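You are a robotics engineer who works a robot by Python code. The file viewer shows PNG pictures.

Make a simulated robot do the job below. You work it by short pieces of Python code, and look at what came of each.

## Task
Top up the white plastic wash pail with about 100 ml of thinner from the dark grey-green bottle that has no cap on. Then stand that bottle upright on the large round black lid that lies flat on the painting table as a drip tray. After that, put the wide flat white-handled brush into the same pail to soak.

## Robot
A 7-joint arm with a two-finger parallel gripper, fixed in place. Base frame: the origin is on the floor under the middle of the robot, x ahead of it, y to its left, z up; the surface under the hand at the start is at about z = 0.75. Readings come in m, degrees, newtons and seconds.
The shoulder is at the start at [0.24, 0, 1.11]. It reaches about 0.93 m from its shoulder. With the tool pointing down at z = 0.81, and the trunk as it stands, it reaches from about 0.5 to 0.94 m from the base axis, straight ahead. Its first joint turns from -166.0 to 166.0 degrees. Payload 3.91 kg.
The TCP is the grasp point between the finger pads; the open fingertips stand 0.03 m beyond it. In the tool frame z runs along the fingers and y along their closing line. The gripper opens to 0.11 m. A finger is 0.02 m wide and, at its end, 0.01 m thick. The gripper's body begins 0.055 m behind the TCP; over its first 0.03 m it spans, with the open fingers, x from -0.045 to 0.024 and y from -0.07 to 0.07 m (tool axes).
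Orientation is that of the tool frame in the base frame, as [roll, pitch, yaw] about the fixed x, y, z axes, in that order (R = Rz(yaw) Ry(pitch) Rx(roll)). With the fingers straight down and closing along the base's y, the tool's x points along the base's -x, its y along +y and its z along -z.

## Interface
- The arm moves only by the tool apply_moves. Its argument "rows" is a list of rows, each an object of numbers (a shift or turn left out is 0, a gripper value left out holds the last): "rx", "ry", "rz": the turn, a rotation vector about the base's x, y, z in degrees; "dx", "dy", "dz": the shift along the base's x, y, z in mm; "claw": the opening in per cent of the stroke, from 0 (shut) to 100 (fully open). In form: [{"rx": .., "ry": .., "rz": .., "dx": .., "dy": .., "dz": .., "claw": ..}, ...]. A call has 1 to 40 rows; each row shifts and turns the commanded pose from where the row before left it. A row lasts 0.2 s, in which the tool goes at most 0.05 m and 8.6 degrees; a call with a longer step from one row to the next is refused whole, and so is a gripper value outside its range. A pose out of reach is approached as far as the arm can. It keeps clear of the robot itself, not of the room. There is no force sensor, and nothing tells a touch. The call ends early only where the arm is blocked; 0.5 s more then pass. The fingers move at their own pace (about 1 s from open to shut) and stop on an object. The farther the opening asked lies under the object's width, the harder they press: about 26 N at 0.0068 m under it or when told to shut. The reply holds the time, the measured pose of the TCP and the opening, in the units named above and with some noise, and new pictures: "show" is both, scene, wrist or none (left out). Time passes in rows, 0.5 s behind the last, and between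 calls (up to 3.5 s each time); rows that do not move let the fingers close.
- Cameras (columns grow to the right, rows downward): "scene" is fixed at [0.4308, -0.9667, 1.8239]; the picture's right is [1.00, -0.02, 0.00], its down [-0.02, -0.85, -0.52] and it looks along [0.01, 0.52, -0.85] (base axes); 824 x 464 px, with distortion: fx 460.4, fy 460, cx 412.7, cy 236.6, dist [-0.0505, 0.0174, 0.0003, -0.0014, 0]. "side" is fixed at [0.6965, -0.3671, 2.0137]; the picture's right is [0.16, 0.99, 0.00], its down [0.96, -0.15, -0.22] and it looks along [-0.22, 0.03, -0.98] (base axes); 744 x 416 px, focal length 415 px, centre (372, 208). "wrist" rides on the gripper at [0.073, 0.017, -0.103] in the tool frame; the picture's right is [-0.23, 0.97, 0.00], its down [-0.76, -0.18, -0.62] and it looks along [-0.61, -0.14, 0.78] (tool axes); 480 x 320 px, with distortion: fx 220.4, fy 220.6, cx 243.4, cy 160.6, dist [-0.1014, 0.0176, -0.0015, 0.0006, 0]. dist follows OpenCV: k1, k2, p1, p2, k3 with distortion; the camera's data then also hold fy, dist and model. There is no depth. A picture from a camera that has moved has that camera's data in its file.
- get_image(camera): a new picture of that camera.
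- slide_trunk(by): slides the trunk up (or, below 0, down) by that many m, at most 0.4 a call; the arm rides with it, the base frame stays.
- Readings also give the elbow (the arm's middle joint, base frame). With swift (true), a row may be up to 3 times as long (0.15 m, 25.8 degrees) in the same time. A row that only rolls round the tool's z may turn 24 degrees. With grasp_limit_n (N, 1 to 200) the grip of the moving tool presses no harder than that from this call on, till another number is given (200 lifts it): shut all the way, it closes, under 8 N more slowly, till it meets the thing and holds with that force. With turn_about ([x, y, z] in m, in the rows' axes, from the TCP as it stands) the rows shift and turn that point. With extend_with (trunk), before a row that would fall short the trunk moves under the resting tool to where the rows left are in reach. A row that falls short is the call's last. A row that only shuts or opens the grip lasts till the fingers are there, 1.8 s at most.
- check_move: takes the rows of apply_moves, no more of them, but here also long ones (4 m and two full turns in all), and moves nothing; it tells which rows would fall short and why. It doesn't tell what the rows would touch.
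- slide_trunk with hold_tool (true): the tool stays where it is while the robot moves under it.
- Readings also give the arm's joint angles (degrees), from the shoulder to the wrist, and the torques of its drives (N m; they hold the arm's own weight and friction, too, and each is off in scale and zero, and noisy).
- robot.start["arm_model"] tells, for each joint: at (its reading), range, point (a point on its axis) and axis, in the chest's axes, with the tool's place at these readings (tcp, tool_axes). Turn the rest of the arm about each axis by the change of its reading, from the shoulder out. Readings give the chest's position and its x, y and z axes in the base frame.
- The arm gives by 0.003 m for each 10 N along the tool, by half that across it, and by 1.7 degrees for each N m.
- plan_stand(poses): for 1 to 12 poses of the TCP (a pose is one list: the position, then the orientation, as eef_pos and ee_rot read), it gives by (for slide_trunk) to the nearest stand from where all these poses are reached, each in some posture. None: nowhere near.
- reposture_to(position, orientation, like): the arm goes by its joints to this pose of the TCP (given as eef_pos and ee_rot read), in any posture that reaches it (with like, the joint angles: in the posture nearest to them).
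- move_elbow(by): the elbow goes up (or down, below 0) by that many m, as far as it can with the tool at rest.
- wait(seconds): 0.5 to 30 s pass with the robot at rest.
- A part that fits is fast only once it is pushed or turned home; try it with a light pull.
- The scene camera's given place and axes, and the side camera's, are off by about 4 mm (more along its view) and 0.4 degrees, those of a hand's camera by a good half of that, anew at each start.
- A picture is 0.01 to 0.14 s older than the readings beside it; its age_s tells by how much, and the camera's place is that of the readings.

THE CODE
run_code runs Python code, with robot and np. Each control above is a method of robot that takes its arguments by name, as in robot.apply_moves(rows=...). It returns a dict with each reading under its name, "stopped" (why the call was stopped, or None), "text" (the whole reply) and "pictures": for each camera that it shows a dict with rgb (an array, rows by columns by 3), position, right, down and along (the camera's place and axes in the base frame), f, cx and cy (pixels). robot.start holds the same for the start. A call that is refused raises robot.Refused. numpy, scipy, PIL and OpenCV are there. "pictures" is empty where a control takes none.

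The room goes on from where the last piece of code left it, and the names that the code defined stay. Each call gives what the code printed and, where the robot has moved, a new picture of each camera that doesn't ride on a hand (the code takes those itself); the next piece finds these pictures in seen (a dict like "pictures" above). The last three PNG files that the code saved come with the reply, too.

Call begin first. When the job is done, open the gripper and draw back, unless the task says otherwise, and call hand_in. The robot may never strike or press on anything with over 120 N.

Request:
begin()

```text
The code runs in /workdir/runs/start0.
time: 0.0
eef_pos: [0.5113, -0.1093, 1.1757]
ee_rot: [-180.0, 0.1, -179.9]
width: 0.11
joint angles: [85.8, 102.9, -48.3, 124.3, 127.1, -114.2, 51.6]
joint torques: [0.06, 11.79, 6.79, -4.17, 0.03, -0.03, 0.0]
elbow: [0.2905, -0.3438, 1.2134]
trunk travel left (down, up): [-0.625, 0.057]
chest position: [0.1398, 0.0003, 1.1098]
chest axes: [[1.0, 0.0002, 0.0], [-0.0002, 1.0, 0.0], [0.0, 0.0, 1.0]]
at 0 s; pictures: scene, side
```

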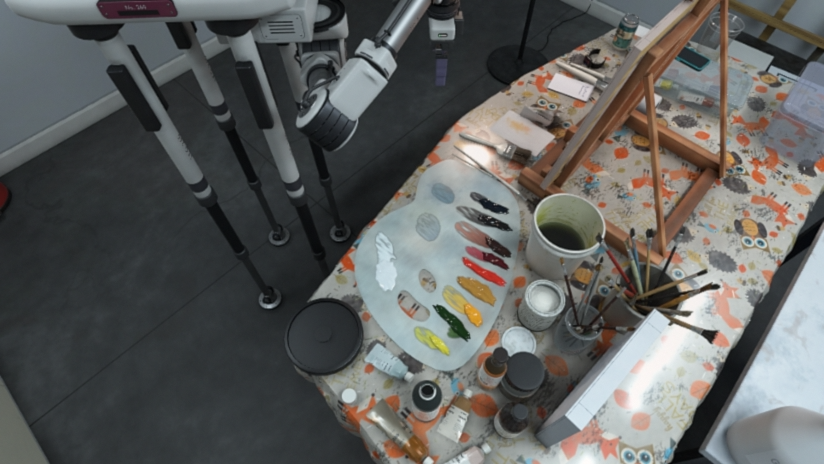

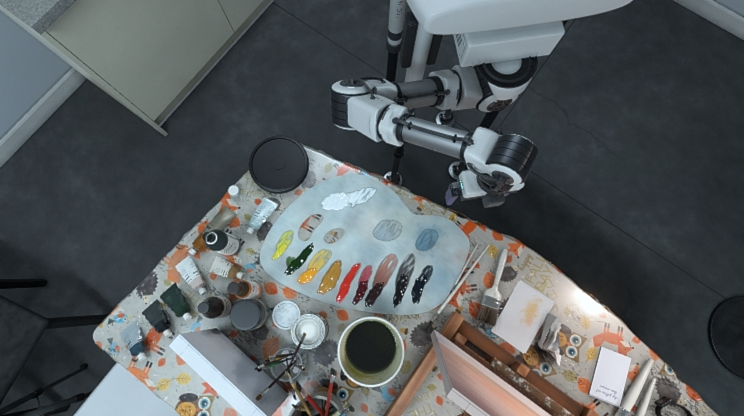

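```python
from PIL import Image
import json
print({k:v for k,v in robot.start.items() if k not in ('pictures','text')})
for k,p in robot.start['pictures'].items():
    print(k,{a:b for a,b in p.items() if a!='rgb'})
def save(p,name,box=None,s=3):
    im=Image.fromarray(p['rgb'] if isinstance(p,dict) else p)
    if box: im=im.crop(box)
    im=im.resize((int(im.width*s),int(im.height*s)),Image.LANCZOS); im.save(name)
P=robot.start['pictures']
save(P['scene'],'a.png',(270,150,740,464),3)
save(P['side'],'b.png',(100,120,560,416),3)
w=robot.get_image(camera='wrist')
print(w.keys())
save(w['pictures']['wrist'],'c.png',None,2)
print({a:b for a,b in w['pictures']['wrist'].items() if a!='rgb'})
```

```text
{'stopped': None, 'time': 0.0, 'eef_pos': [0.5113, -0.1093, 1.1757], 'ee_rot': [-180.0, 0.1, -179.9], 'width': 0.11, 'joint angles': [85.8, 102.9, -48.3, 124.3, 127.1, -114.2, 51.6], 'joint torques': [0.06, 11.79, 6.79, -4.17, 0.03, -0.03, 0.0], 'elbow': [0.2905, -0.3438, 1.2134], 'trunk travel left (down, up)': [-0.625, 0.057], 'chest position': [0.1398, 0.0003, 1.1098], 'chest axes': [[1.0, 0.0002, 0.0], [-0.0002, 1.0, 0.0], [0.0, 0.0, 1.0]], 'arm_model': {'at': [85.82, 102.95, -48.27, 124.29, 127.13, -114.18, 51.62], 'range': [[-164.0, 164.0], [-66.0, 124.0], [-147.0, 147.0], [2.0, 147.0], [-164.0, 164.0], [-115.0, 115.0], [-172.0, 172.0]], 'point': [[0.1, 0.0, 0.1], [0.1, 0.0, 0.0], [0.1077, -0.105, 0.0242], [0.1514, -0.3428, 0.1035], [0.2333, -0.2846, 0.1702], [0.3718, -0.1095, 0.2705], [0.3718, -0.1095, 0.2005]], 'axis': [[0.0, 0.0, -1.0], [-0.9973, -0.0728, 0.0], [0.071, -0.972, 0.224], [-0.676, 0.1183, 0.7273], [0.566, 0.7154, 0.4097], [0.7843, -0.6204, -0.0001], [0.0, 0.0002, -1.0]], 'slides': [False, False, False, False, False, False, False], 'tcp': [0.3718, -0.1095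, 0.0655], 'tool_axes': [[-1.0, -0.0005, 0.0], [-0.0005, 1.0, 0.0002], [0.0, 0.0002, -1.0]]}}
scene {'position': array([ 0.4308, -0.9667,  1.8239]), 'right': array([ 0.9997, -0.0236,  0.    ]), 'down': array([-0.0202, -0.8546, -0.5188]), 'along': array([ 0.0123,  0.5187, -0.8549]), 'f': 460.4, 'cx': 412.7, 'cy': 236.6, 'fy': 460.0, 'dist': array([-0.0505,  0.0174,  0.0003, -0.0014,  0.    ]), 'model': 'radial', 'age_s': 0.089}
wrist {'position': array([ 0.4405, -0.0919,  1.2776]), 'right': array([2.277e-01, 9.737e-01, 2.000e-04]), 'down': array([ 0.7616, -0.1781,  0.6231]), 'along': array([ 0.6067, -0.1417, -0.7822]), 'f': 220.4, 'cx': 243.4, 'cy': 160.6, 'fy': 220.6, 'dist': array([-0.1014,  0.0176, -0.0015,  0.0006,  0.    ]), 'model': 'radial', 'age_s': 0.108}
side {'position': array([ 0.6965, -0.3671,  2.0137]), 'right': array([0.1587, 0.9873, 0.    ]), 'down': array([ 0.9632, -0.1548, -0.2196]), 'along': array([-0.2169,  0.0349, -0.9756]), 'f': 414.6, 'cx': 372.0, 'cy': 208.0, 'age_s': 0.105}
dict_keys(['stopped', 'text', 'taken', 'pictures'])
{'position': array([ 0.4405, -0.0919,  1.2776]), 'right': array([2.277e-01, 9.737e-01, 2.000e-04]), 'down': array([ 0.7616, -0.1781,  0.6231]), 'along': array([ 0.6067, -0.1417, -0.7822]), 'f': 220.4, 'cx': 243.4, 'cy': 160.6, 'fy': 220.6, 'dist': array([-0.1014,  0.0176, -0.0015,  0.0006,  0.    ]), 'model': 'radial', 'age_s': 0.108}
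at 0 s; pictures: a.png, b.png, c.png
```

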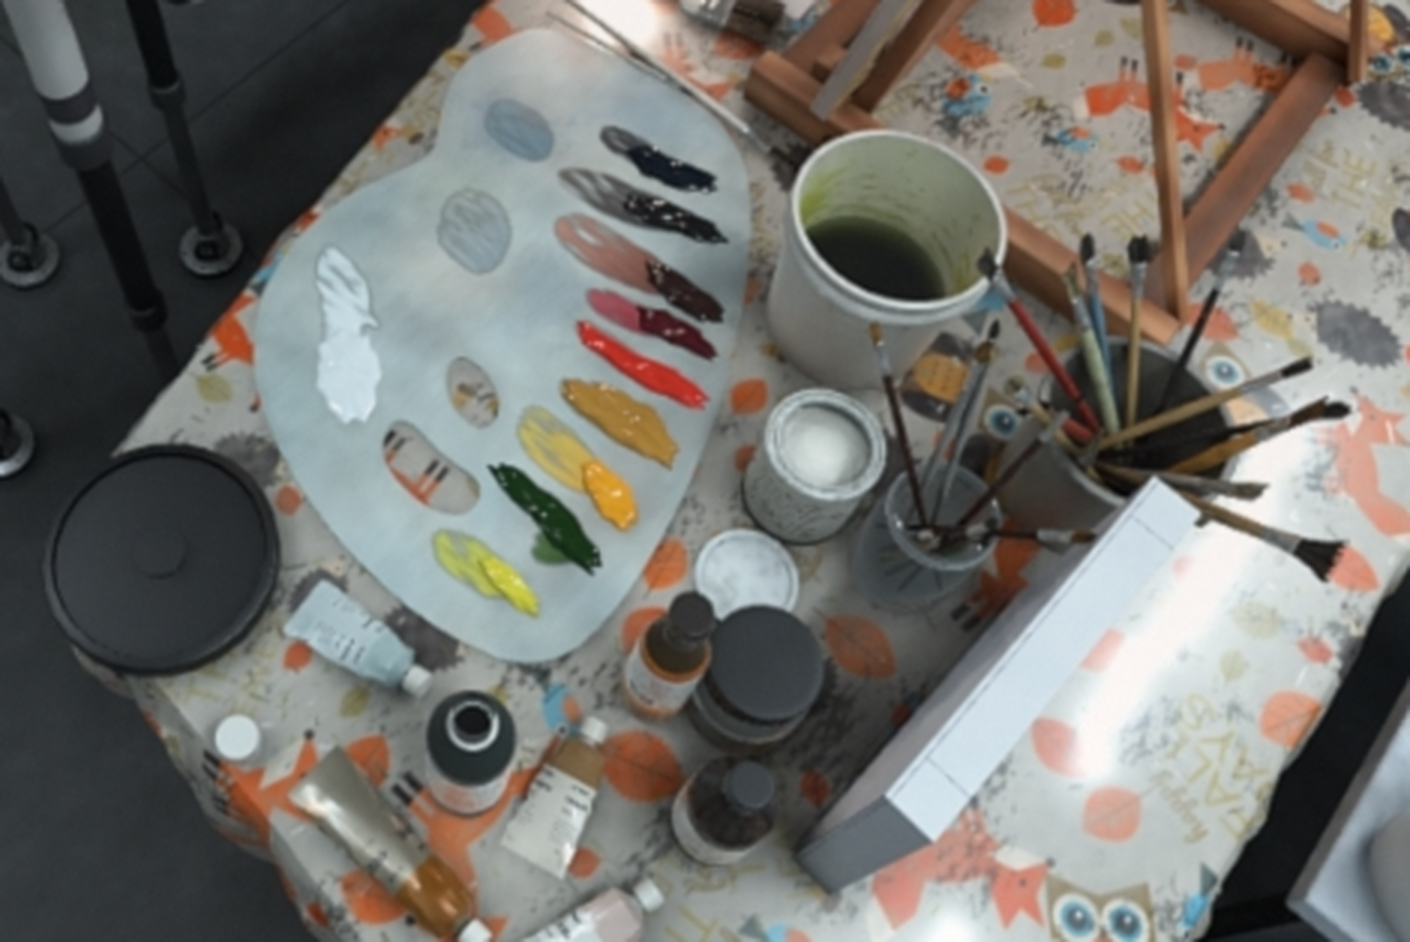

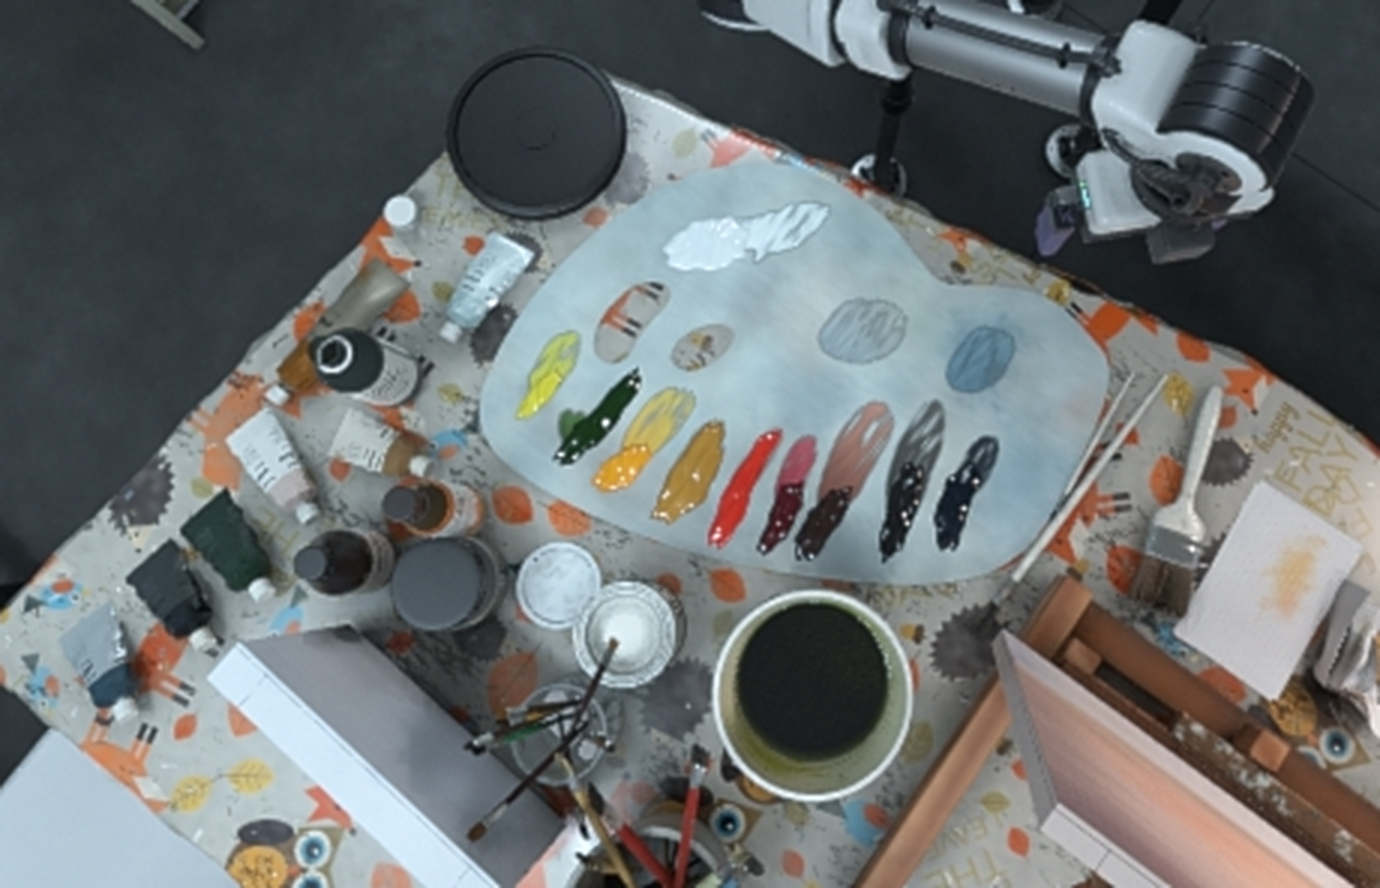

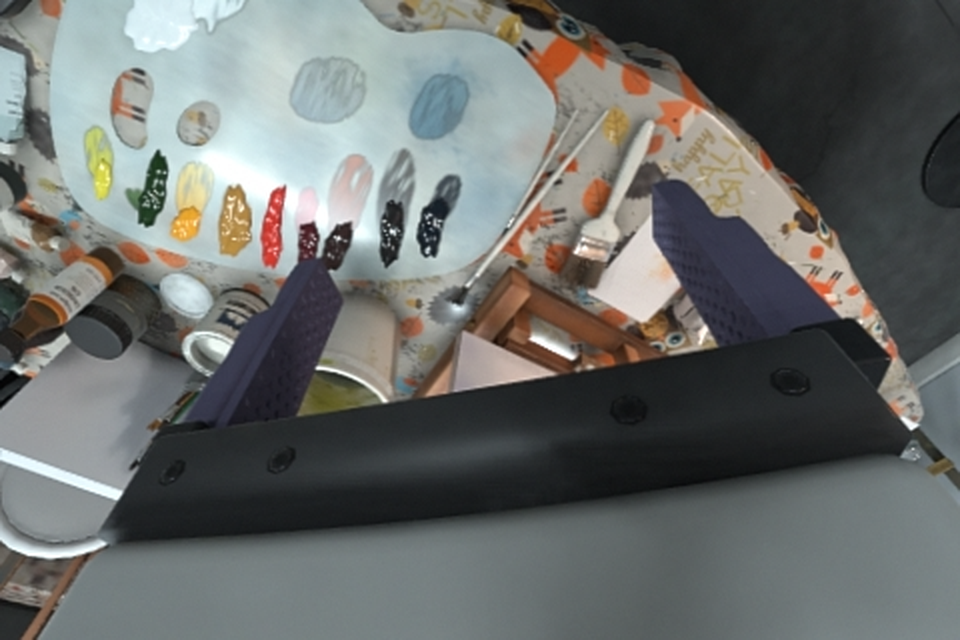

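```python
import cv2
from scipy.spatial.transform import Rotation as Rot
def Kd(p):
    K=np.array([[p['f'],0,p['cx']],[0,p.get('fy',p['f']),p['cy']],[0,0,1.]])
    return K,np.array(p.get('dist',np.zeros(5)),float)
def ray(p,u,v):
    K,d=Kd(p)
    x=cv2.undistortPointsIter(np.array([[[u,v]]],float),K,d,None,None,(3,100,1e-9))[0,0]
    r=p['right']*x[0]+p['down']*x[1]+p['along']
    return np.array(p['position']),r/np.linalg.norm(r)
def onz(p,u,v,z):
    o,r=ray(p,u,v); return o+r*(z-o[2])/r[2]
def proj(p,X):
    K,d=Kd(p); X=np.atleast_2d(X)-p['position']
    c=np.stack([X@p['right'],X@p['down'],X@p['along']],1)
    return cv2.projectPoints(c,np.zeros(3),np.zeros(3),K,d)[0][:,0]
def tri(*obs):
    A=np.zeros((3,3));b=np.zeros(3);rs=[]
    for p,u,v in obs:
        o,r=ray(p,u,v);M=np.eye(3)-np.outer(r,r);A+=M;b+=M@o;rs.append((o,M))
    X=np.linalg.solve(A,b)
    return X.round(4),[round(float(np.linalg.norm(M@(X-o))),4) for o,M in rs]
S0,D0=P['scene'],P['side']
a=lambda u,v:(S0,270+u/3-.33,150+v/3-.33)
b=lambda u,v:(D0,100+u/3-.33,120+v/3-.33)
print('mouth',tri(a(472,721),b(333,353)))
print('lid',tri(a(160,552),b(535,131)))
print('pail top',tri(a(899,217),b(813,695)))
print('cap',tri(a(237,737),b(401,211)))
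print('brown cap',tri(a(690,614),b(398,502)))
print('dark cap',tri(a(748,784),b(311,562)))
print('jar',tri(a(764,661),b(431,585)))
print('can',tri(a(826,445),b(627,636)))
print('canlid',tri(a(746,578),b(559,585)))
print('blue',tri(a(520,130),b(980,359)))
print('palhole',tri(a(473,392),b(702,347)))
print('box corner',tri(a(885,798),b(241,642)), tri(a(935,840),b(208,677)))
print('red brush',tri(a(988,262),b(700,757)))
print('thin brush',tri(a(875,328),b(613,645)))
save(S0,'a.png',(420,0,824,230),3.5)
save(D0,'b.png',(400,220,744,416),4)
```

```text
mouth (array([ 0.4638, -0.7639,  0.9212]), [0.0007, 0.0007])
lid (array([ 0.2274, -0.5923,  0.7667]), [0.0019, 0.0019])
pail top (array([ 0.8148, -0.3889,  0.9225]), [0.0018, 0.0018])
cap (array([ 0.2949, -0.7379,  0.7716]), [0.0008, 0.0008])
brown cap (array([ 0.6052, -0.7078,  0.9532]), [0.0009, 0.0009])
dark cap (array([ 0.6401, -0.804 ,  0.9003]), [0.0007, 0.0007])
jar (array([ 0.6739, -0.7148,  0.8574]), [0.0023, 0.0023])
can (array([ 0.7471, -0.548 ,  0.8482]), [0.0012, 0.0012])
canlid (array([ 0.6929, -0.6218,  0.7574]), [0.0013, 0.0013])
blue (array([ 0.5385, -0.1728,  0.7537]), [0.0015, 0.0015])
palhole (array([ 0.4818, -0.4513,  0.7555]), [0.0012, 0.0012])
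box corner (array([ 0.6983, -0.8293,  0.9873]), [0.0003, 0.0003]) (array([ 0.7207, -0.8539,  0.993 ]), [0.0004, 0.0004])
red brush (array([ 0.8366, -0.4795,  1.0031]), [0.002, 0.002])
thin brush (array([ 0.7438, -0.5338,  1.0101]), [0.0023, 0.0023])
at 0 s; pictures: a.png, b.png
```

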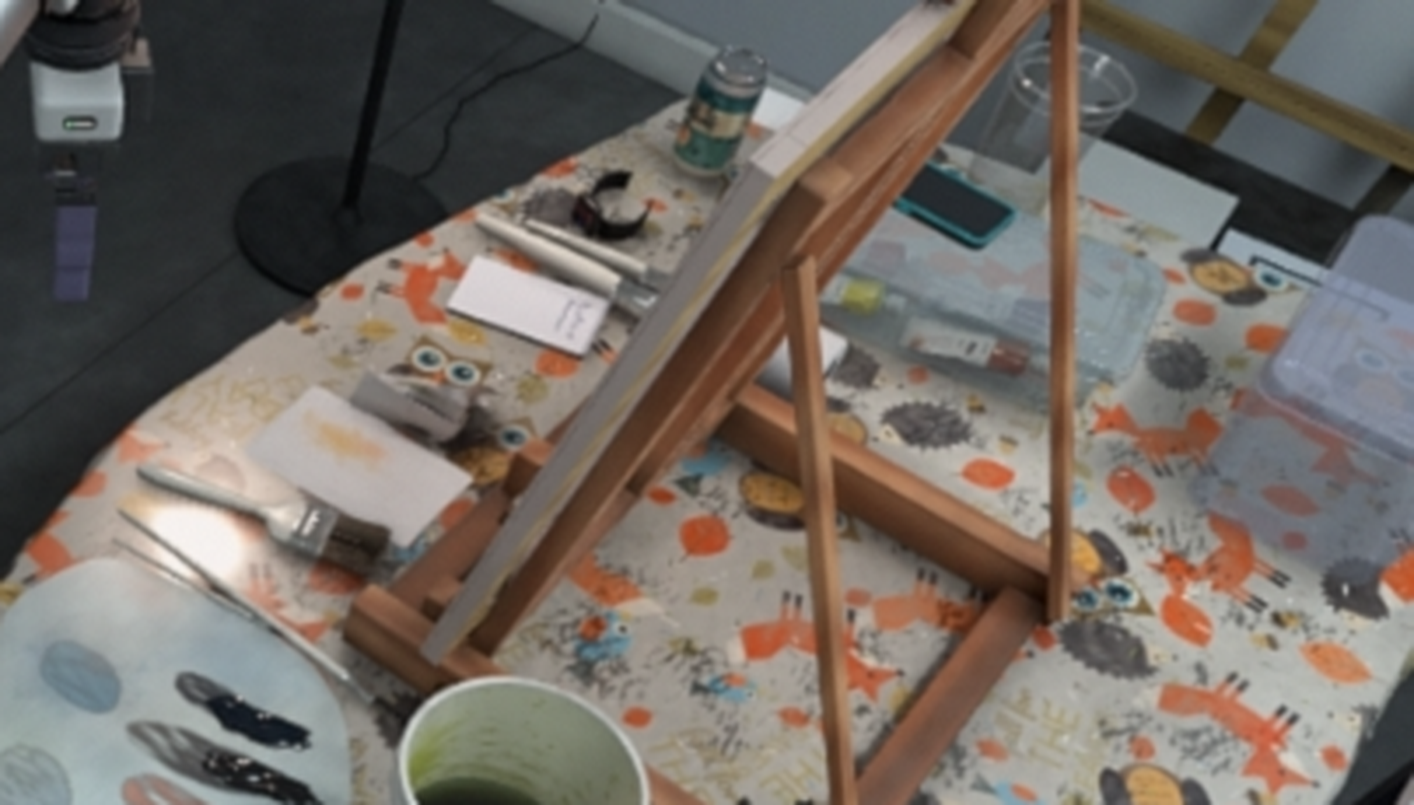

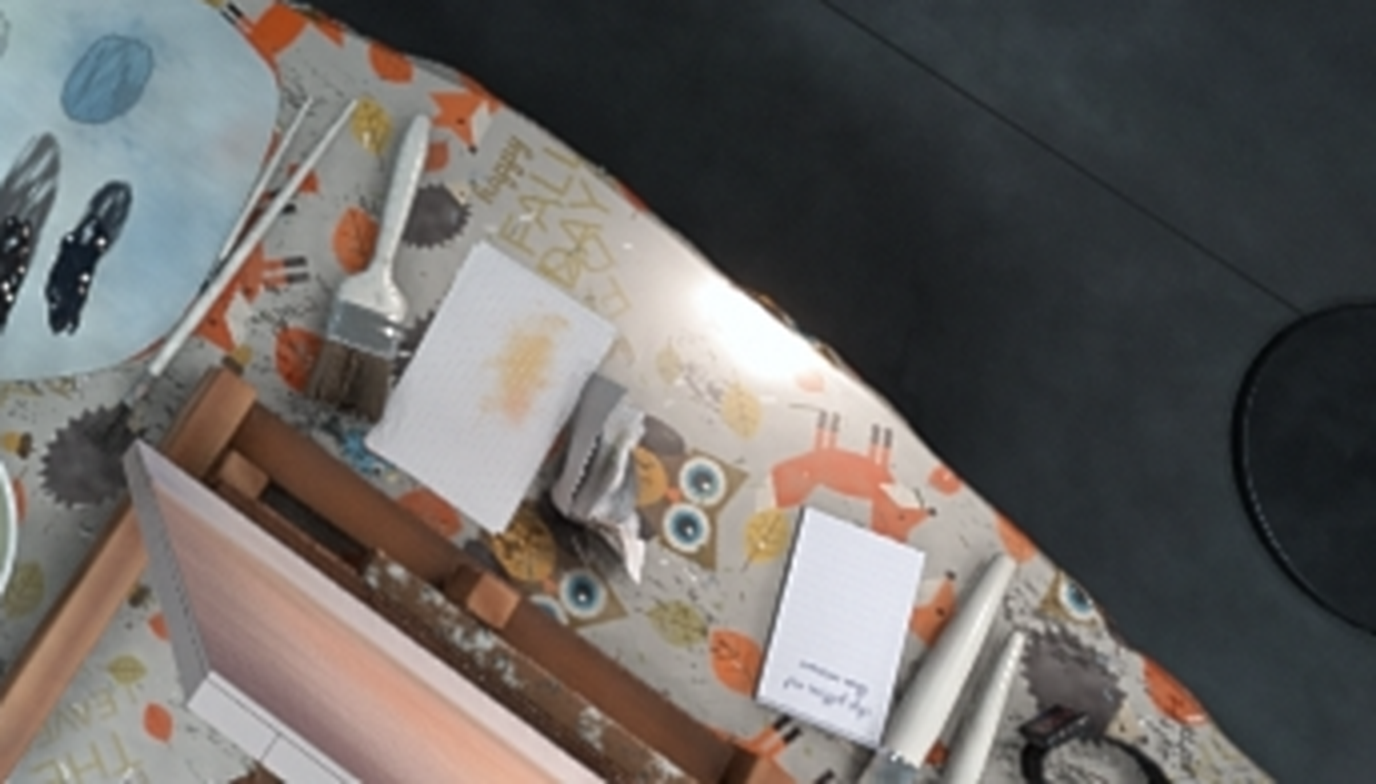

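```python
AM=robot.start['arm_model']
q0=np.array(AM['at']);PT=np.array(AM['point']);AX=np.array(AM['axis']);AX/=np.linalg.norm(AX,axis=1)[:,None]
RNG=np.array(AM['range'])
TA=np.array(AM['tool_axes']).T
def fk(q,chest=np.array([0.1398,0.0003,1.1098])):
    R=np.eye(3);t=np.zeros(3);pts=[]
    for i in range(7):
        pts.append(R@PT[i]+t+chest)
        Ri=Rot.from_rotvec(AX[i]*np.radians(q[i]-q0[i])).as_matrix()
        t=R@(PT[i]-Ri@PT[i])+t;R=R@Ri
    return R@np.array(AM['tcp'])+t+chest,R@TA,np.array(pts)
print(fk(q0))
def toolR(az,pitch=0,roll=0):
    # az: heading of the fingers; pitch: down; camera on top; roll about tool z
    a_,p_=np.radians(az),np.radians(pitch)
    z=np.array([np.cos(a_)*np.cos(p_),np.sin(a_)*np.cos(p_),-np.sin(p_)])
    y=np.array([np.sin(a_),-np.cos(a_),0]);x=np.cross(y,z)
    return np.stack([x,y,z],1)@Rot.from_euler('z',roll,degrees=True).as_matrix()
def eul(R): return Rot.from_matrix(R).as_euler('xyz',degrees=True)
print(toolR(-70))
from scipy.optimize import least_squares
def ik(p,R,qs,chest=np.array([0.1398,0.0003,1.1098]),w=0.0005):
    def f(q):
        a_,b_,_=fk(q,chest)
        return np.r_[(a_-p)*10,Rot.from_matrix(b_@R.T).as_rotvec()*2,(q-qs)*w*0.1]
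    s=least_squares(f,np.clip(qs,RNG[:,0]+1e-3,RNG[:,1]-1e-3),bounds=(RNG[:,0],RNG[:,1]))
    return s.x,np.linalg.norm(s.fun[:6])
rng=np.random.default_rng(0)
np.set_printoptions(precision=3,suppress=True,linewidth=170)
for name,p,R in [('grasp',[.464,-.764,.84],toolR(-72,15)),('pour',[.72,-.43,.99],toolR(-62,0,-90)),('lid',[.227,-.592,.85],toolR(-90,15))]:
    print(name)
    for k in range(8):
        qs=q0 if k==0 else rng.uniform(RNG[:,0],RNG[:,1])
        q,e=ik(np.array(p),R,qs)
        if e<0.01: print(q.round(0),fk(q)[2][3],fk(q)[2][5])
c=lambda u,v:(S0,420+u/3.5-.36,v/3.5-.36)
d=lambda u,v:(D0,400+u/4-.375,220+v/4-.375)
print('handle end',tri(c(139,471),d(423,116)))
print('bristle end',tri(c(378,550),d(344,406)))
print('canvas bl',tri(c(428,652),d(135,445)))
print('canvas tl',tri(c(752,160),d(211,673)))
```

```text
(array([ 0.5116, -0.1092,  1.1753]), array([[-1.e+00, -5.e-04,  0.e+00],
       [-5.e-04,  1.e+00,  2.e-04],
       [ 0.e+00,  2.e-04, -1.e+00]]), array([[ 2.3980e-01,  3.0000e-04,  1.2098e+00],
       [ 2.3980e-01,  3.0000e-04,  1.1098e+00],
       [ 2.4750e-01, -1.0470e-01,  1.1340e+00],
       [ 2.9120e-01, -3.4250e-01,  1.2133e+00],
       [ 3.7310e-01, -2.8430e-01,  1.2800e+00],
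       [ 5.1160e-01, -1.0920e-01,  1.3803e+00],
       [ 5.1160e-01, -1.0920e-01,  1.3103e+00]]))
[[ 0.         -0.93969262  0.34202014]
 [ 0.         -0.34202014 -0.93969262]
 [ 1.          0.          0.        ]]
grasp
[  93.   99. -147.   68.   -8.  -37.  -29.] [ 0.24  -0.361  1.134] [ 0.403 -0.576  0.893]
[  84.   37.  -17.   68.    2.  -29. -172.] [ 0.275 -0.241  0.843] [ 0.403 -0.576  0.893]
[ -70.  -59.  101.   68.   -7.  -30. -112.] [ 0.166 -0.304  0.929] [ 0.403 -0.576  0.893]
[  88.   38.  -24.   68.    2.  -29. -166.] [ 0.262 -0.246  0.846] [ 0.403 -0.576  0.893]
pour
[ 90.  60. -87. 109. -25. -77. 167.] [ 0.273 -0.312  0.929] [ 0.624 -0.249  0.99 ]
[-18.  39.  68. 109. 149.  29. -99.] [0.475 0.044 0.838] [ 0.624 -0.249  0.99 ]
[ 30.  21.   3. 109. -41. -47. 119.] [ 0.377 -0.082  0.785] [ 0.624 -0.249  0.99 ]
[ 80.  34. -61. 109. -36. -64. 143.] [ 0.306 -0.208  0.822] [ 0.624 -0.249  0.99 ]
[ -22.   85.  105.  109. -148.   30.  155.] [0.585 0.101 1.072] [ 0.624 -0.249  0.99 ]
[155. -66. -89. 109.   7. -23.  17.] [0.553 0.105 0.963] [ 0.624 -0.249  0.99 ]
lid
[ 123.  111. -147.  115.   -9.  -67.  -31.] [ 0.067 -0.3    1.213] [ 0.227 -0.394  0.903]
[ 147.    9.  -60.  115.   -0.  -45. -172.] [ 0.195 -0.065  0.757] [ 0.227 -0.394  0.903]
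[ 35.   9.  61. 115.   5. -46. 167.] [ 0.282 -0.068  0.757] [ 0.227 -0.394  0.903]
[ 52.   6.  42. 115.   4. -45. 172.] [ 0.261 -0.066  0.755] [ 0.227 -0.394  0.903]
[ -21.  -14.  105.  115.   -2.  -45. -164.] [ 0.16  -0.067  0.763] [ 0.227 -0.394  0.903]
handle end (array([0.605, 0.061, 0.749]), [0.0014, 0.0014])
bristle end (array([ 0.803, -0.048,  0.762]), [0.0017, 0.0017])
canvas bl (array([ 0.8  , -0.213,  0.834]), [0.0008, 0.0008])
canvas tl (array([ 0.848, -0.262,  1.309]), [0.0012, 0.0012])
at 0 s; pictures: none, as the robot has not moved
```

```python
last=robot.start
def pose(r=None):
    r=r or last
    return np.array(r['eef_pos']),Rot.from_euler('xyz',r['ee_rot'],degrees=True).as_matrix()
CMD=[np.array([0.5113,-0.1093,1.1757]),Rot.from_euler('xyz',[-180,0.1,-179.9],degrees=True).as_matrix()]
def rep(r):
    global last
    last=r
    print('t',r['time'],'p',r['eef_pos'],'rot',r['ee_rot'],'w',r['width'],'stop',r['stopped'])
    print('   q',r['joint angles'],'el',r['elbow'],'chest z',r['chest position'][2],'tq',r['joint torques'])
def mkrows(p0,R0,p1,R1,v=0.03,wd=6,claw=None,ease=True):
    dp=np.array(p1)-p0; rv=Rot.from_matrix(R1@R0.T).as_rotvec(degrees=True)
    n=max(np.linalg.norm(dp)/v,np.linalg.norm(rv)/wd)
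    n=max(1,int(np.ceil(n)))
    wts=[1.]*n
    if ease and n>=2: wts=[.25,.6]+[1.]*(n-1)+[.6,.25]
    wts=np.array(wts)/sum(wts)
    rows=[]
    for f in wts:
        r=dict(dx=dp[0]*f*1e3,dy=dp[1]*f*1e3,dz=dp[2]*f*1e3,rx=rv[0]*f,ry=rv[1]*f,rz=rv[2]*f)
        r={k:float(x) for k,x in r.items()}
        if claw is not None: r['claw']=claw
        rows.append(r)
    return rows
def go(p1,R1=None,v=0.03,wd=6,claw=None,check=True,**kw):
    p0,R0=CMD
    if R1 is None: R1=R0
    rows=mkrows(p0,R0,p1,R1,v,wd,claw)
    for i in range(0,len(rows),40):
        r=robot.apply_moves(rows=rows[i:i+40],**kw)
        if r['stopped']: break
    rep(r)
    CMD[0],CMD[1]=np.array(p1,float),R1
    pm,Rm=pose(r)
    e=np.linalg.norm(pm-CMD[0]),np.degrees(Rot.from_matrix(Rm@R1.T).magnitude())
    if r['stopped'] or e[0]>0.004 or e[1]>1.5:
        print('!! off',e,r['text'])
    return r
def chk(p1,R1=None):
    p0,R0=CMD
    if R1 is None: R1=R0
    rows=mkrows(p0,R0,p1,R1,0.045,8,ease=False)
    print(robot.check_move(rows=rows[:40])['text'])
def img(cam,n=1):
    ps=[robot.get_image(camera=cam)['pictures'][cam] for i in range(n)]
    p=dict(ps[-1]); p['avg']=np.mean([q['rgb'].astype(float) for q in ps],0); p['rgb']=p['avg'].round().astype(np.uint8)
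    if cam=='wrist':
        for k in ('position','right','down','along'): p[k]=np.mean([q[k] for q in ps],0)
    return p
import time
t=time.time()
S1=img('scene',6);D1=img('side',6)
print(time.time()-t)
Rd=CMD[1].copy()
chk([0.70,-0.39,1.12])
go([0.70,-0.39,1.12])
W1=img('wrist',3); save(W1,'c.png',None,3)
save(S1,'a.png',(515,180,625,290),9)
save(S1,'b.png',(385,360,465,440),10)
```

```text
13.125470161437988
every row is in reach
t 3.4 p [0.7004, -0.3906, 1.1194] rot [179.9, 0.0, -179.8] w 0.11 stop None
   q [75.0, 106.0, -78.8, 66.3, 100.7, -106.5, -5.7] el [0.3639, -0.3211, 1.2172] chest z 1.1099 tq [0.7, 19.7, 8.21, -1.05, -0.09, 0.04, 0.05]
at 3 s; pictures: scene, side, c.png, a.png, b.png
```

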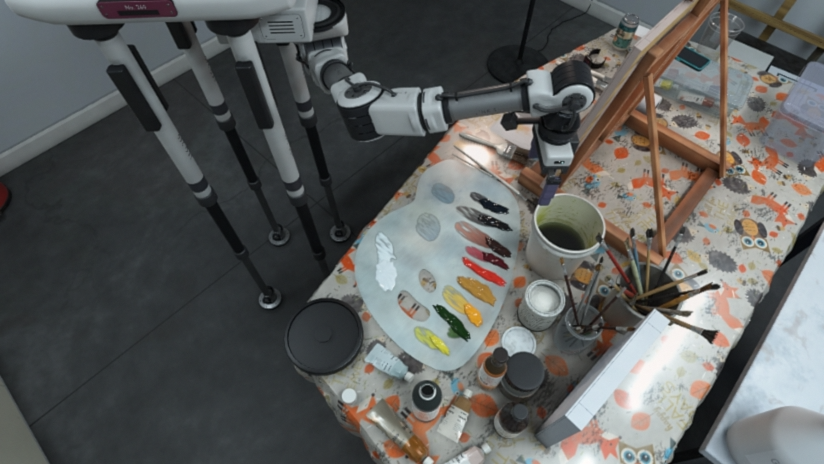

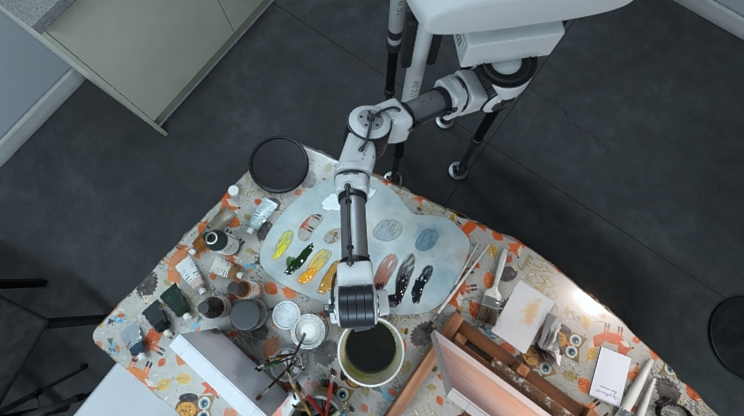

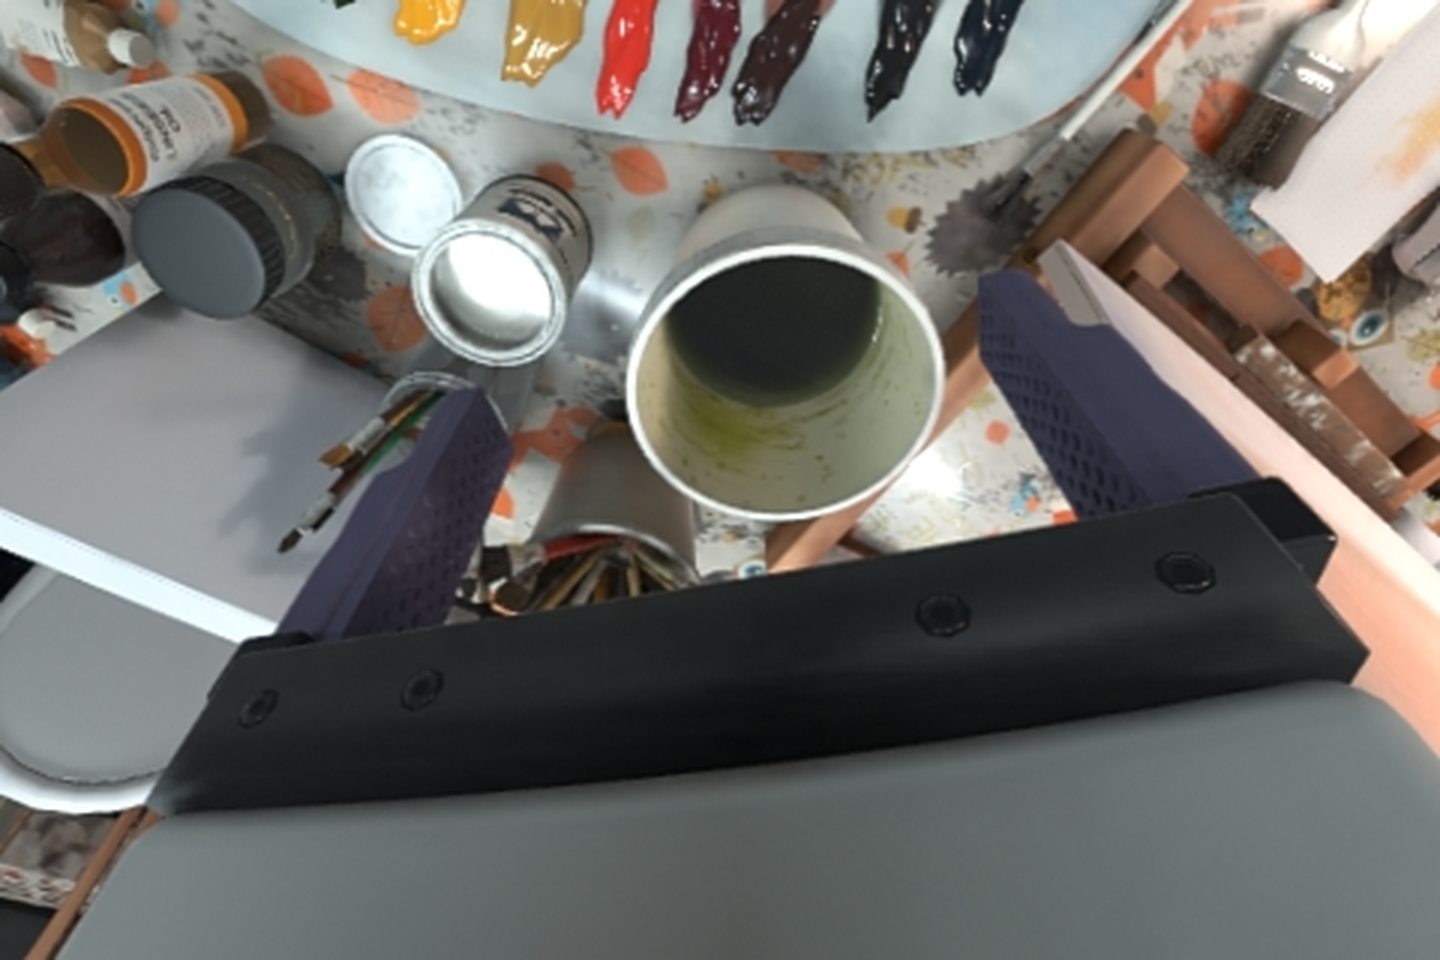

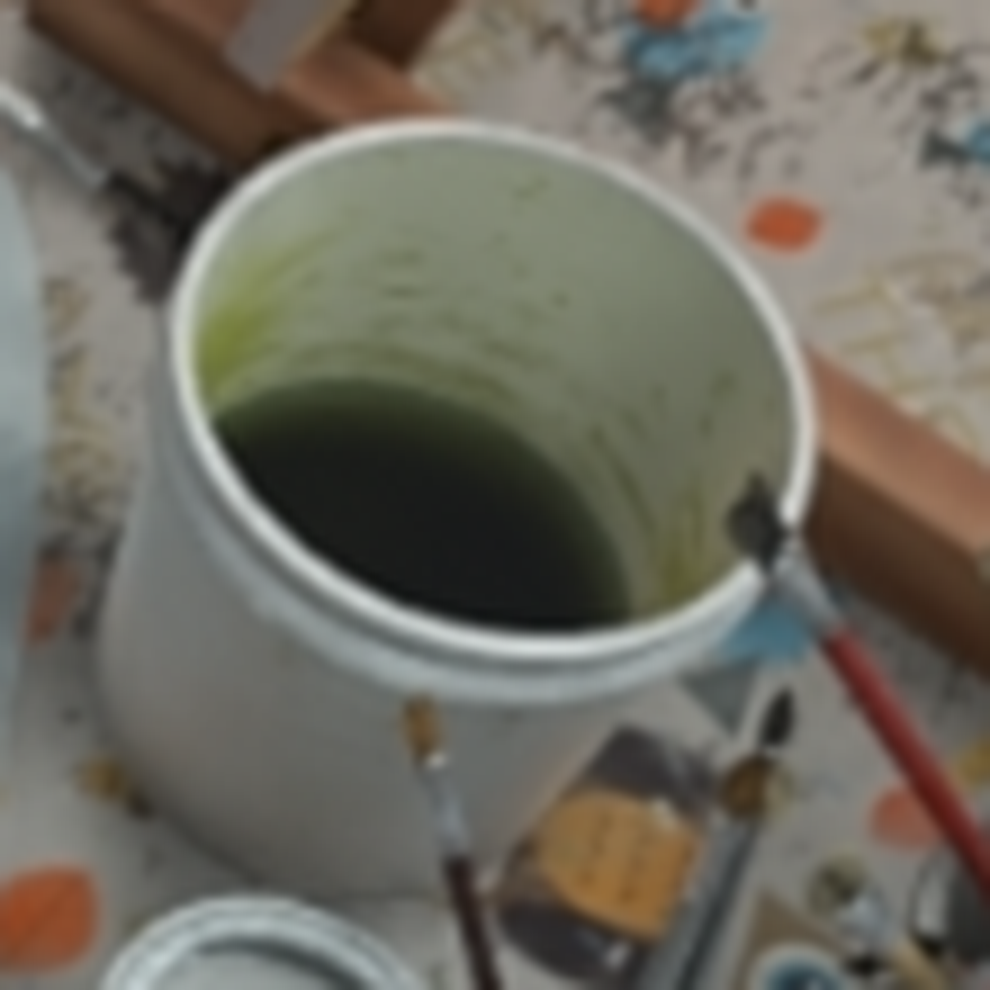

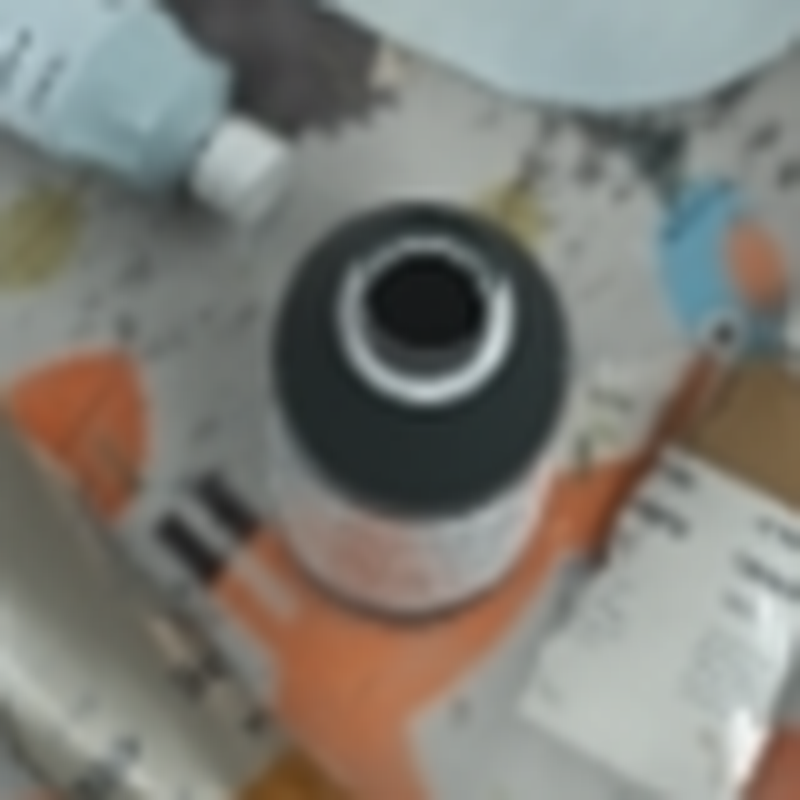

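```python
go([0.73,-0.40,1.03])
W2=img('wrist',4); q_W2=last['joint angles']; save(W2,'c.png',None,3)
from scipy.ndimage import map_coordinates,gaussian_filter1d
def gray(p): return (p['avg'] if 'avg' in p else p['rgb'].astype(float)).mean(2)
def samp(p,X,g=None):
    uv=proj(p,X.reshape(-1,3)); g=gray(p) if g is None else g
    return map_coordinates(g,[uv[:,1],uv[:,0]],order=3,mode='nearest').reshape(X.shape[:-1])
def circ(c,r,th): return np.stack([c[0]+r*np.cos(th),c[1]+r*np.sin(th),c[2]+0*th+0*r],-1)
def fitrim(p,z,c=(0.815,-0.389),r0=0.085):
    th=np.radians(np.arange(0,360,6));c=np.array([*c,z])
    for it in range(3):
        rs=np.arange(r0-0.008,r0+0.008,0.0002)
        I=samp(p,circ(c,rs[None,:],th[:,None]))
        I=gaussian_filter1d(I,4,axis=1)
        rr=rs[I.argmax(1)]
        pts=circ(c,rr,th)
        s=least_squares(lambda x:np.hypot(pts[:,0]-x[0],pts[:,1]-x[1])-x[2],[c[0],c[1],r0],loss='cauchy',f_scale=0.0005)
        c[:2]=s.x[:2];r0=s.x[2]
    return s.x.round(4),np.median(abs(s.fun)).round(5)
for z in (0.915,0.92,0.925):
    print(z,[fitrim(p,z) for p in (S1,D1,W1,W2)])
```

```text
t 5.2 p [0.73, -0.4008, 1.0291] rot [-180.0, 0.1, -179.9] w 0.11 stop None
   q [72.1, 99.2, -83.4, 64.9, 95.6, -99.8, -6.3] el [0.3856, -0.3251, 1.1676] chest z 1.1098 tq [-0.3, 20.77, 8.31, -1.02, -0.06, 0.07, -0.02]
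0.915 [(array([ 0.817, -0.382,  0.082]), np.float64(0.00017)), (array([ 0.816, -0.39 ,  0.082]), np.float64(2e-05)), (array([ 0.818, -0.388,  0.083]), np.float64(0.0002)), (array([ 0.82 , -0.387,  0.084]), np.float64(0.0002))]
0.92 [(array([ 0.814, -0.385,  0.082]), np.float64(0.00019)), (array([ 0.816, -0.39 ,  0.081]), np.float64(2e-05)), (array([ 0.815, -0.387,  0.082]), np.float64(0.00019)), (array([ 0.816, -0.387,  0.082]), np.float64(0.00021))]
0.925 [(array([ 0.812, -0.389,  0.081]), np.float64(0.00019)), (array([ 0.815, -0.39 ,  0.081]), np.float64(2e-05)), (array([ 0.812, -0.387,  0.081]), np.float64(0.00018)), (array([ 0.812, -0.387,  0.08 ]), np.float64(0.0002))]
at 5 s; pictures: scene, side, c.png
```

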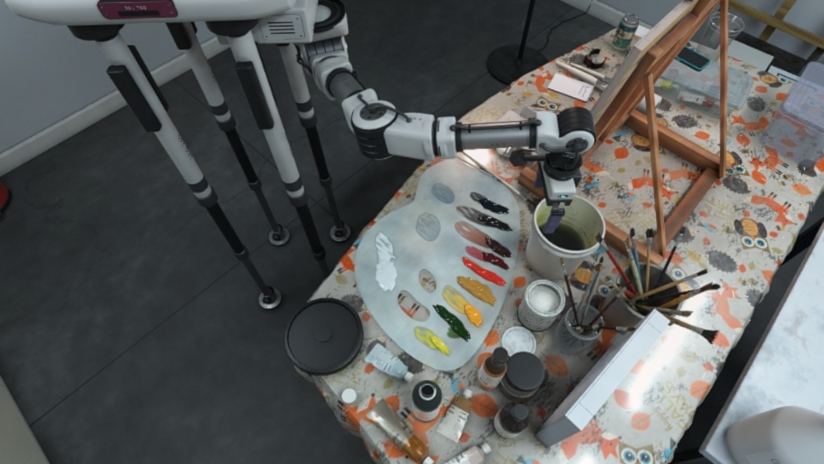

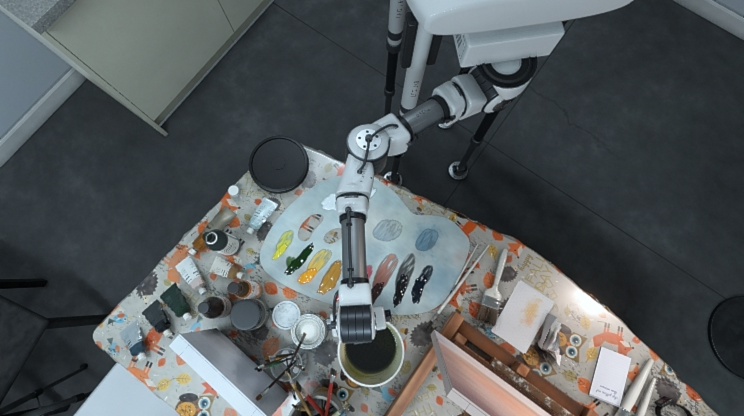

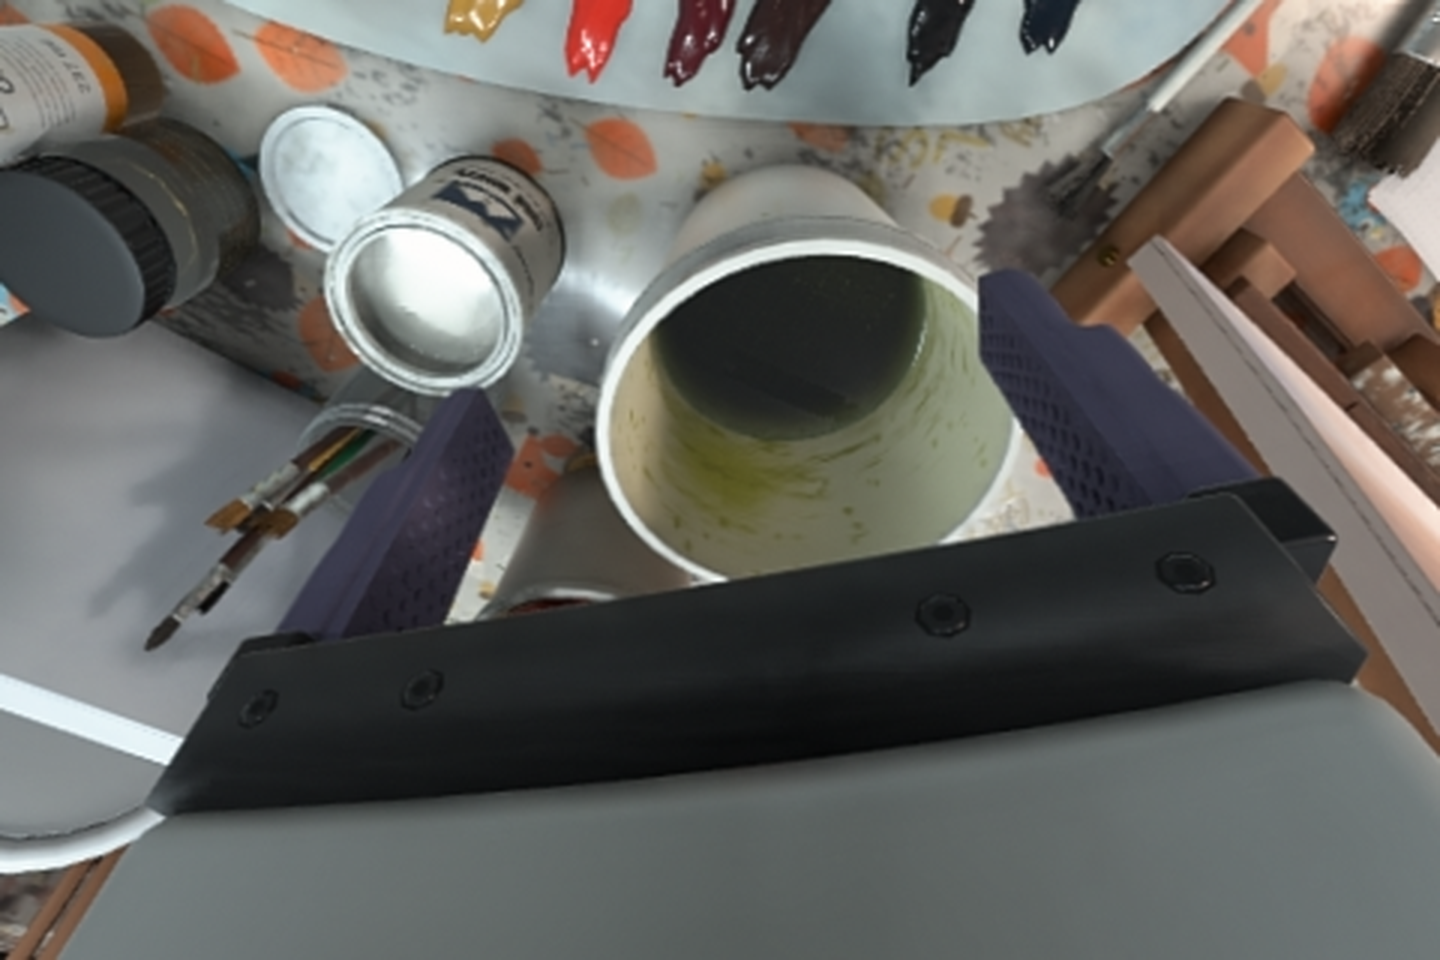

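```python
np.set_printoptions(precision=4,suppress=True,linewidth=170)
ZR=0.921
def liq_edge(p,angs,z=0.81,r0=0.069,c=None):
    if c is None: c=fitrim(p,ZR)[0][:2]
    th=np.radians(angs);cc=np.array([*c,z])
    rs=np.arange(r0-0.012,r0+0.012,0.0002)
    I=samp(p,circ(cc,rs[None,:],th[:,None]))
    G=gaussian_filter1d(I,4,axis=1,order=1)
    rr=rs[G.argmax(1)]
    return proj(p,circ(cc,rr,th)),c
obs={}
for nm,p,angs in [('S',S1,np.arange(20,110,4)),('D',D1,np.arange(0,360,8)),('W1',W1,np.arange(-70,70,5)),('W2',W2,np.arange(-60,60,5))]:
    uv,c_=liq_edge(p,angs);obs[nm]=(p,uv,c_)
    for z in (0.80,0.81,0.82,0.83):
        pts=np.array([onz(p,u,v,z) for u,v in uv])
        s=least_squares(lambda x:np.hypot(pts[:,0]-x[0],pts[:,1]-x[1])-x[2],[*c_,0.07],loss='cauchy',f_scale=0.0005)
        print(nm,z,s.x[:2]-c_,s.x[2].round(4),np.median(abs(s.fun)).round(5),'r about centre',np.median(np.hypot(*(pts[:,:2]-c_).T)).round(4))
```

```text
S 0.8 [0.0043 0.008 ] 0.0706 0.00022 r about centre 0.0789
S 0.81 [0.0005 0.0022] 0.0699 0.00022 r about centre 0.0718
S 0.82 [-0.0033 -0.0035] 0.0692 0.00022 r about centre 0.0649
S 0.83 [-0.0071 -0.0093] 0.0686 0.00021 r about centre 0.058
D 0.8 [ 0.0017 -0.0009] 0.0708 0.00054 r about centre 0.0717
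D 0.81 [ 0.0007 -0.0007] 0.0702 0.00053 r about centre 0.0706
D 0.82 [-0.0003 -0.0005] 0.0696 0.00053 r about centre 0.0694
D 0.83 [-0.0013 -0.0003] 0.069 0.00052 r about centre 0.0687
W1 0.8 [ 0.0073 -0.0013] 0.0713 0.0002 r about centre 0.0772
W1 0.81 [ 0.0027 -0.0009] 0.0696 0.00019 r about centre 0.0718
W1 0.82 [-0.0019 -0.0006] 0.0679 0.00019 r about centre 0.0663
W1 0.83 [-0.0065 -0.0002] 0.0662 0.00018 r about centre 0.0614
W2 0.8 [ 0.0062 -0.0007] 0.0726 0.00024 r about centre 0.0781
W2 0.81 [ 0.0013 -0.0005] 0.0705 0.00023 r about centre 0.0716
W2 0.82 [-0.0036 -0.0004] 0.0683 0.00022 r about centre 0.0655
W2 0.83 [-0.0085 -0.0002] 0.0661 0.00022 r about centre 0.0592
at 5 s; pictures: none, as the robot has not moved
```

```python
np.set_printoptions(precision=3,suppress=True,linewidth=170)
def sols(p,R,n=40,zmin=0.98,chest=np.array([0.1398,0.0003,1.1098])):
    out=[]
    for k in range(n):
        q,e=ik(np.array(p),R,rng.uniform(RNG[:,0],RNG[:,1]),chest)
        if e<0.005:
            el=fk(q,chest)[2][3]
            if el[2]>zmin: out.append((q,el))
    out.sort(key=lambda t:t[0][0])
    for q,el in out: print('  ',q.round(0),el)
for name,p,R in [('look',[.41,-.60,.93],toolR(-72,15)),('grasp',[.464,-.764,.84],toolR(-72,15)),('prepour',[.70,-.43,.99],toolR(-65,15)),('pour',[.72,-.43,.99],toolR(-65,10,-100)),('lid',[.227,-.592,.86],toolR(-90,15))]:
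    print(name); sols(p,R)
```

```text
look
   [ 30. 110. 126. 115.  -1. -61.  52.] [ 0.525 -0.196  1.214]
   [ 46. 124. 146. 115.  -2. -61.  29.] [ 0.444 -0.24   1.287]
   [ 46. 124. 146. 115.  -2. -61.  29.] [ 0.444 -0.24   1.287]
   [ 104.  124. -146.  115.   -4.  -58.  -27.] [ 0.181 -0.31   1.287]
   [ 122.  108. -124.  115.   -4.  -56.  -54.] [ 0.079 -0.31   1.202]
   [ 126.  101. -118.  115.   -3.  -56.  -64.] [ 0.053 -0.305  1.163]
   [ 133.   86. -107.  115.   -2.  -55.  -84.] [ 0.022 -0.286  1.074]
grasp
   [ 38.  70.  97.  68.   9. -36.  88.] [ 0.484 -0.235  0.985]
   [ 55.  99. 147.  68.   2. -39.  33.] [ 0.429 -0.307  1.134]
   [ 55.  99. 147.  68.   2. -39.  33.] [ 0.429 -0.307  1.134]
   [  93.   99. -147.   68.   -8.  -37.  -29.] [ 0.24  -0.361  1.134]
prepour
   [-23.  86.  97. 113. -17. -27. 108.] [0.584 0.108 1.081]
   [-23.  88.  98. 113. -15. -26. 105.] [0.585 0.107 1.089]
   [-21.  95. 103. 113.  -4. -25.  88.] [0.587 0.099 1.132]
   [-20.  99. 106. 113.   2. -25.  78.] [0.587 0.092 1.157]
   [-20. 101. 108. 113.   5. -25.  74.] [0.586 0.088 1.167]
   [ -17.  109.  114.  113. -164.   27. -125.] [0.581 0.068 1.21 ]
   [-16. 110. 115. 113.  18. -27.  52.] [0.579 0.064 1.217]
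   [ -6. 124. 131. 113.  32. -35.  22.] [0.552 0.004 1.292]
   [  73.  124. -131.  113.   30.  -73.  -46.] [ 0.357 -0.29   1.292]
   [  84.  108. -114.  113. -159.   81.  117.] [ 0.308 -0.34   1.21 ]
   [  88.   99. -106.  113. -164.   84.  108.] [ 0.289 -0.355  1.156]
   [  88.   99. -106.  113. -164.   84.  108.] [ 0.289 -0.355  1.156]
pour
   [-24.  75.  92. 109. -19. -24.  23.] [0.571 0.109 1.013]
   [-21.  92. 104. 109.  10. -23. -23.] [0.587 0.1   1.115]
   [-20.  96. 107. 109.  16. -24. -32.] [0.588 0.094 1.136]
   [-18. 103. 112. 109.  25. -26. -48.] [0.587 0.079 1.175]
   [ -2. 124. 138. 109.  40. -41. -87.] [ 0.553 -0.013  1.289]
   [  66.  124. -138.  109. -152.   75.   39.] [ 0.389 -0.276  1.29 ]
   [  66.  124. -138.  109. -152.   75.   39.] [ 0.389 -0.276  1.29 ]
   [  81.  106. -115.  109. -164.   84.   18.] [ 0.329 -0.34   1.195]
   [  84.   96. -107.  109.   10.  -86. -172.] [ 0.308 -0.354  1.139]
lid
   [ 38.  90. 122. 116.  12. -64.  66.] [ 0.505 -0.245  1.09 ]
at 5 s; pictures: none, as the robot has not moved
```

```python
go([0.68,-0.40,1.13])
def chkpath(wps):
    p0,R0=CMD;rows=[]
    for p1,R1 in wps:
        rows+=mkrows(p0,R0,p1,R1,0.1,20,ease=False);p0,R0=np.array(p1,float),R1
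    r=robot.check_move(rows=rows);print(r['text']);return r
r=chkpath([([0.52,-0.52,1.10],toolR(-72,70)),([0.43,-0.62,1.0],toolR(-72,30)),([0.42,-0.63,0.90],toolR(-72,15)),([.464,-.764,.84],toolR(-72,15))])
print(r.keys())
```

```text
t 6.9 p [0.6797, -0.3995, 1.1297] rot [-180.0, 0.2, -179.9] w 0.11 stop None
   q [78.1, 107.1, -77.8, 68.2, 102.0, -107.2, -6.3] el [0.3415, -0.3283, 1.2205] chest z 1.1079 tq [0.26, 19.84, 8.11, -1.51, 0.02, -0.13, 0.04]
would fall short: row 7 (row 7: the arm would meet the robot's body; short by 0.015 m and 4.0 degrees; another posture of the arm reaches the last pose; with extend_with the robot looks for a place from which the rows are in reach)
dict_keys(['stopped', 'text', 'would fall short', 'pictures'])
at 7 s; pictures: scene, side
```

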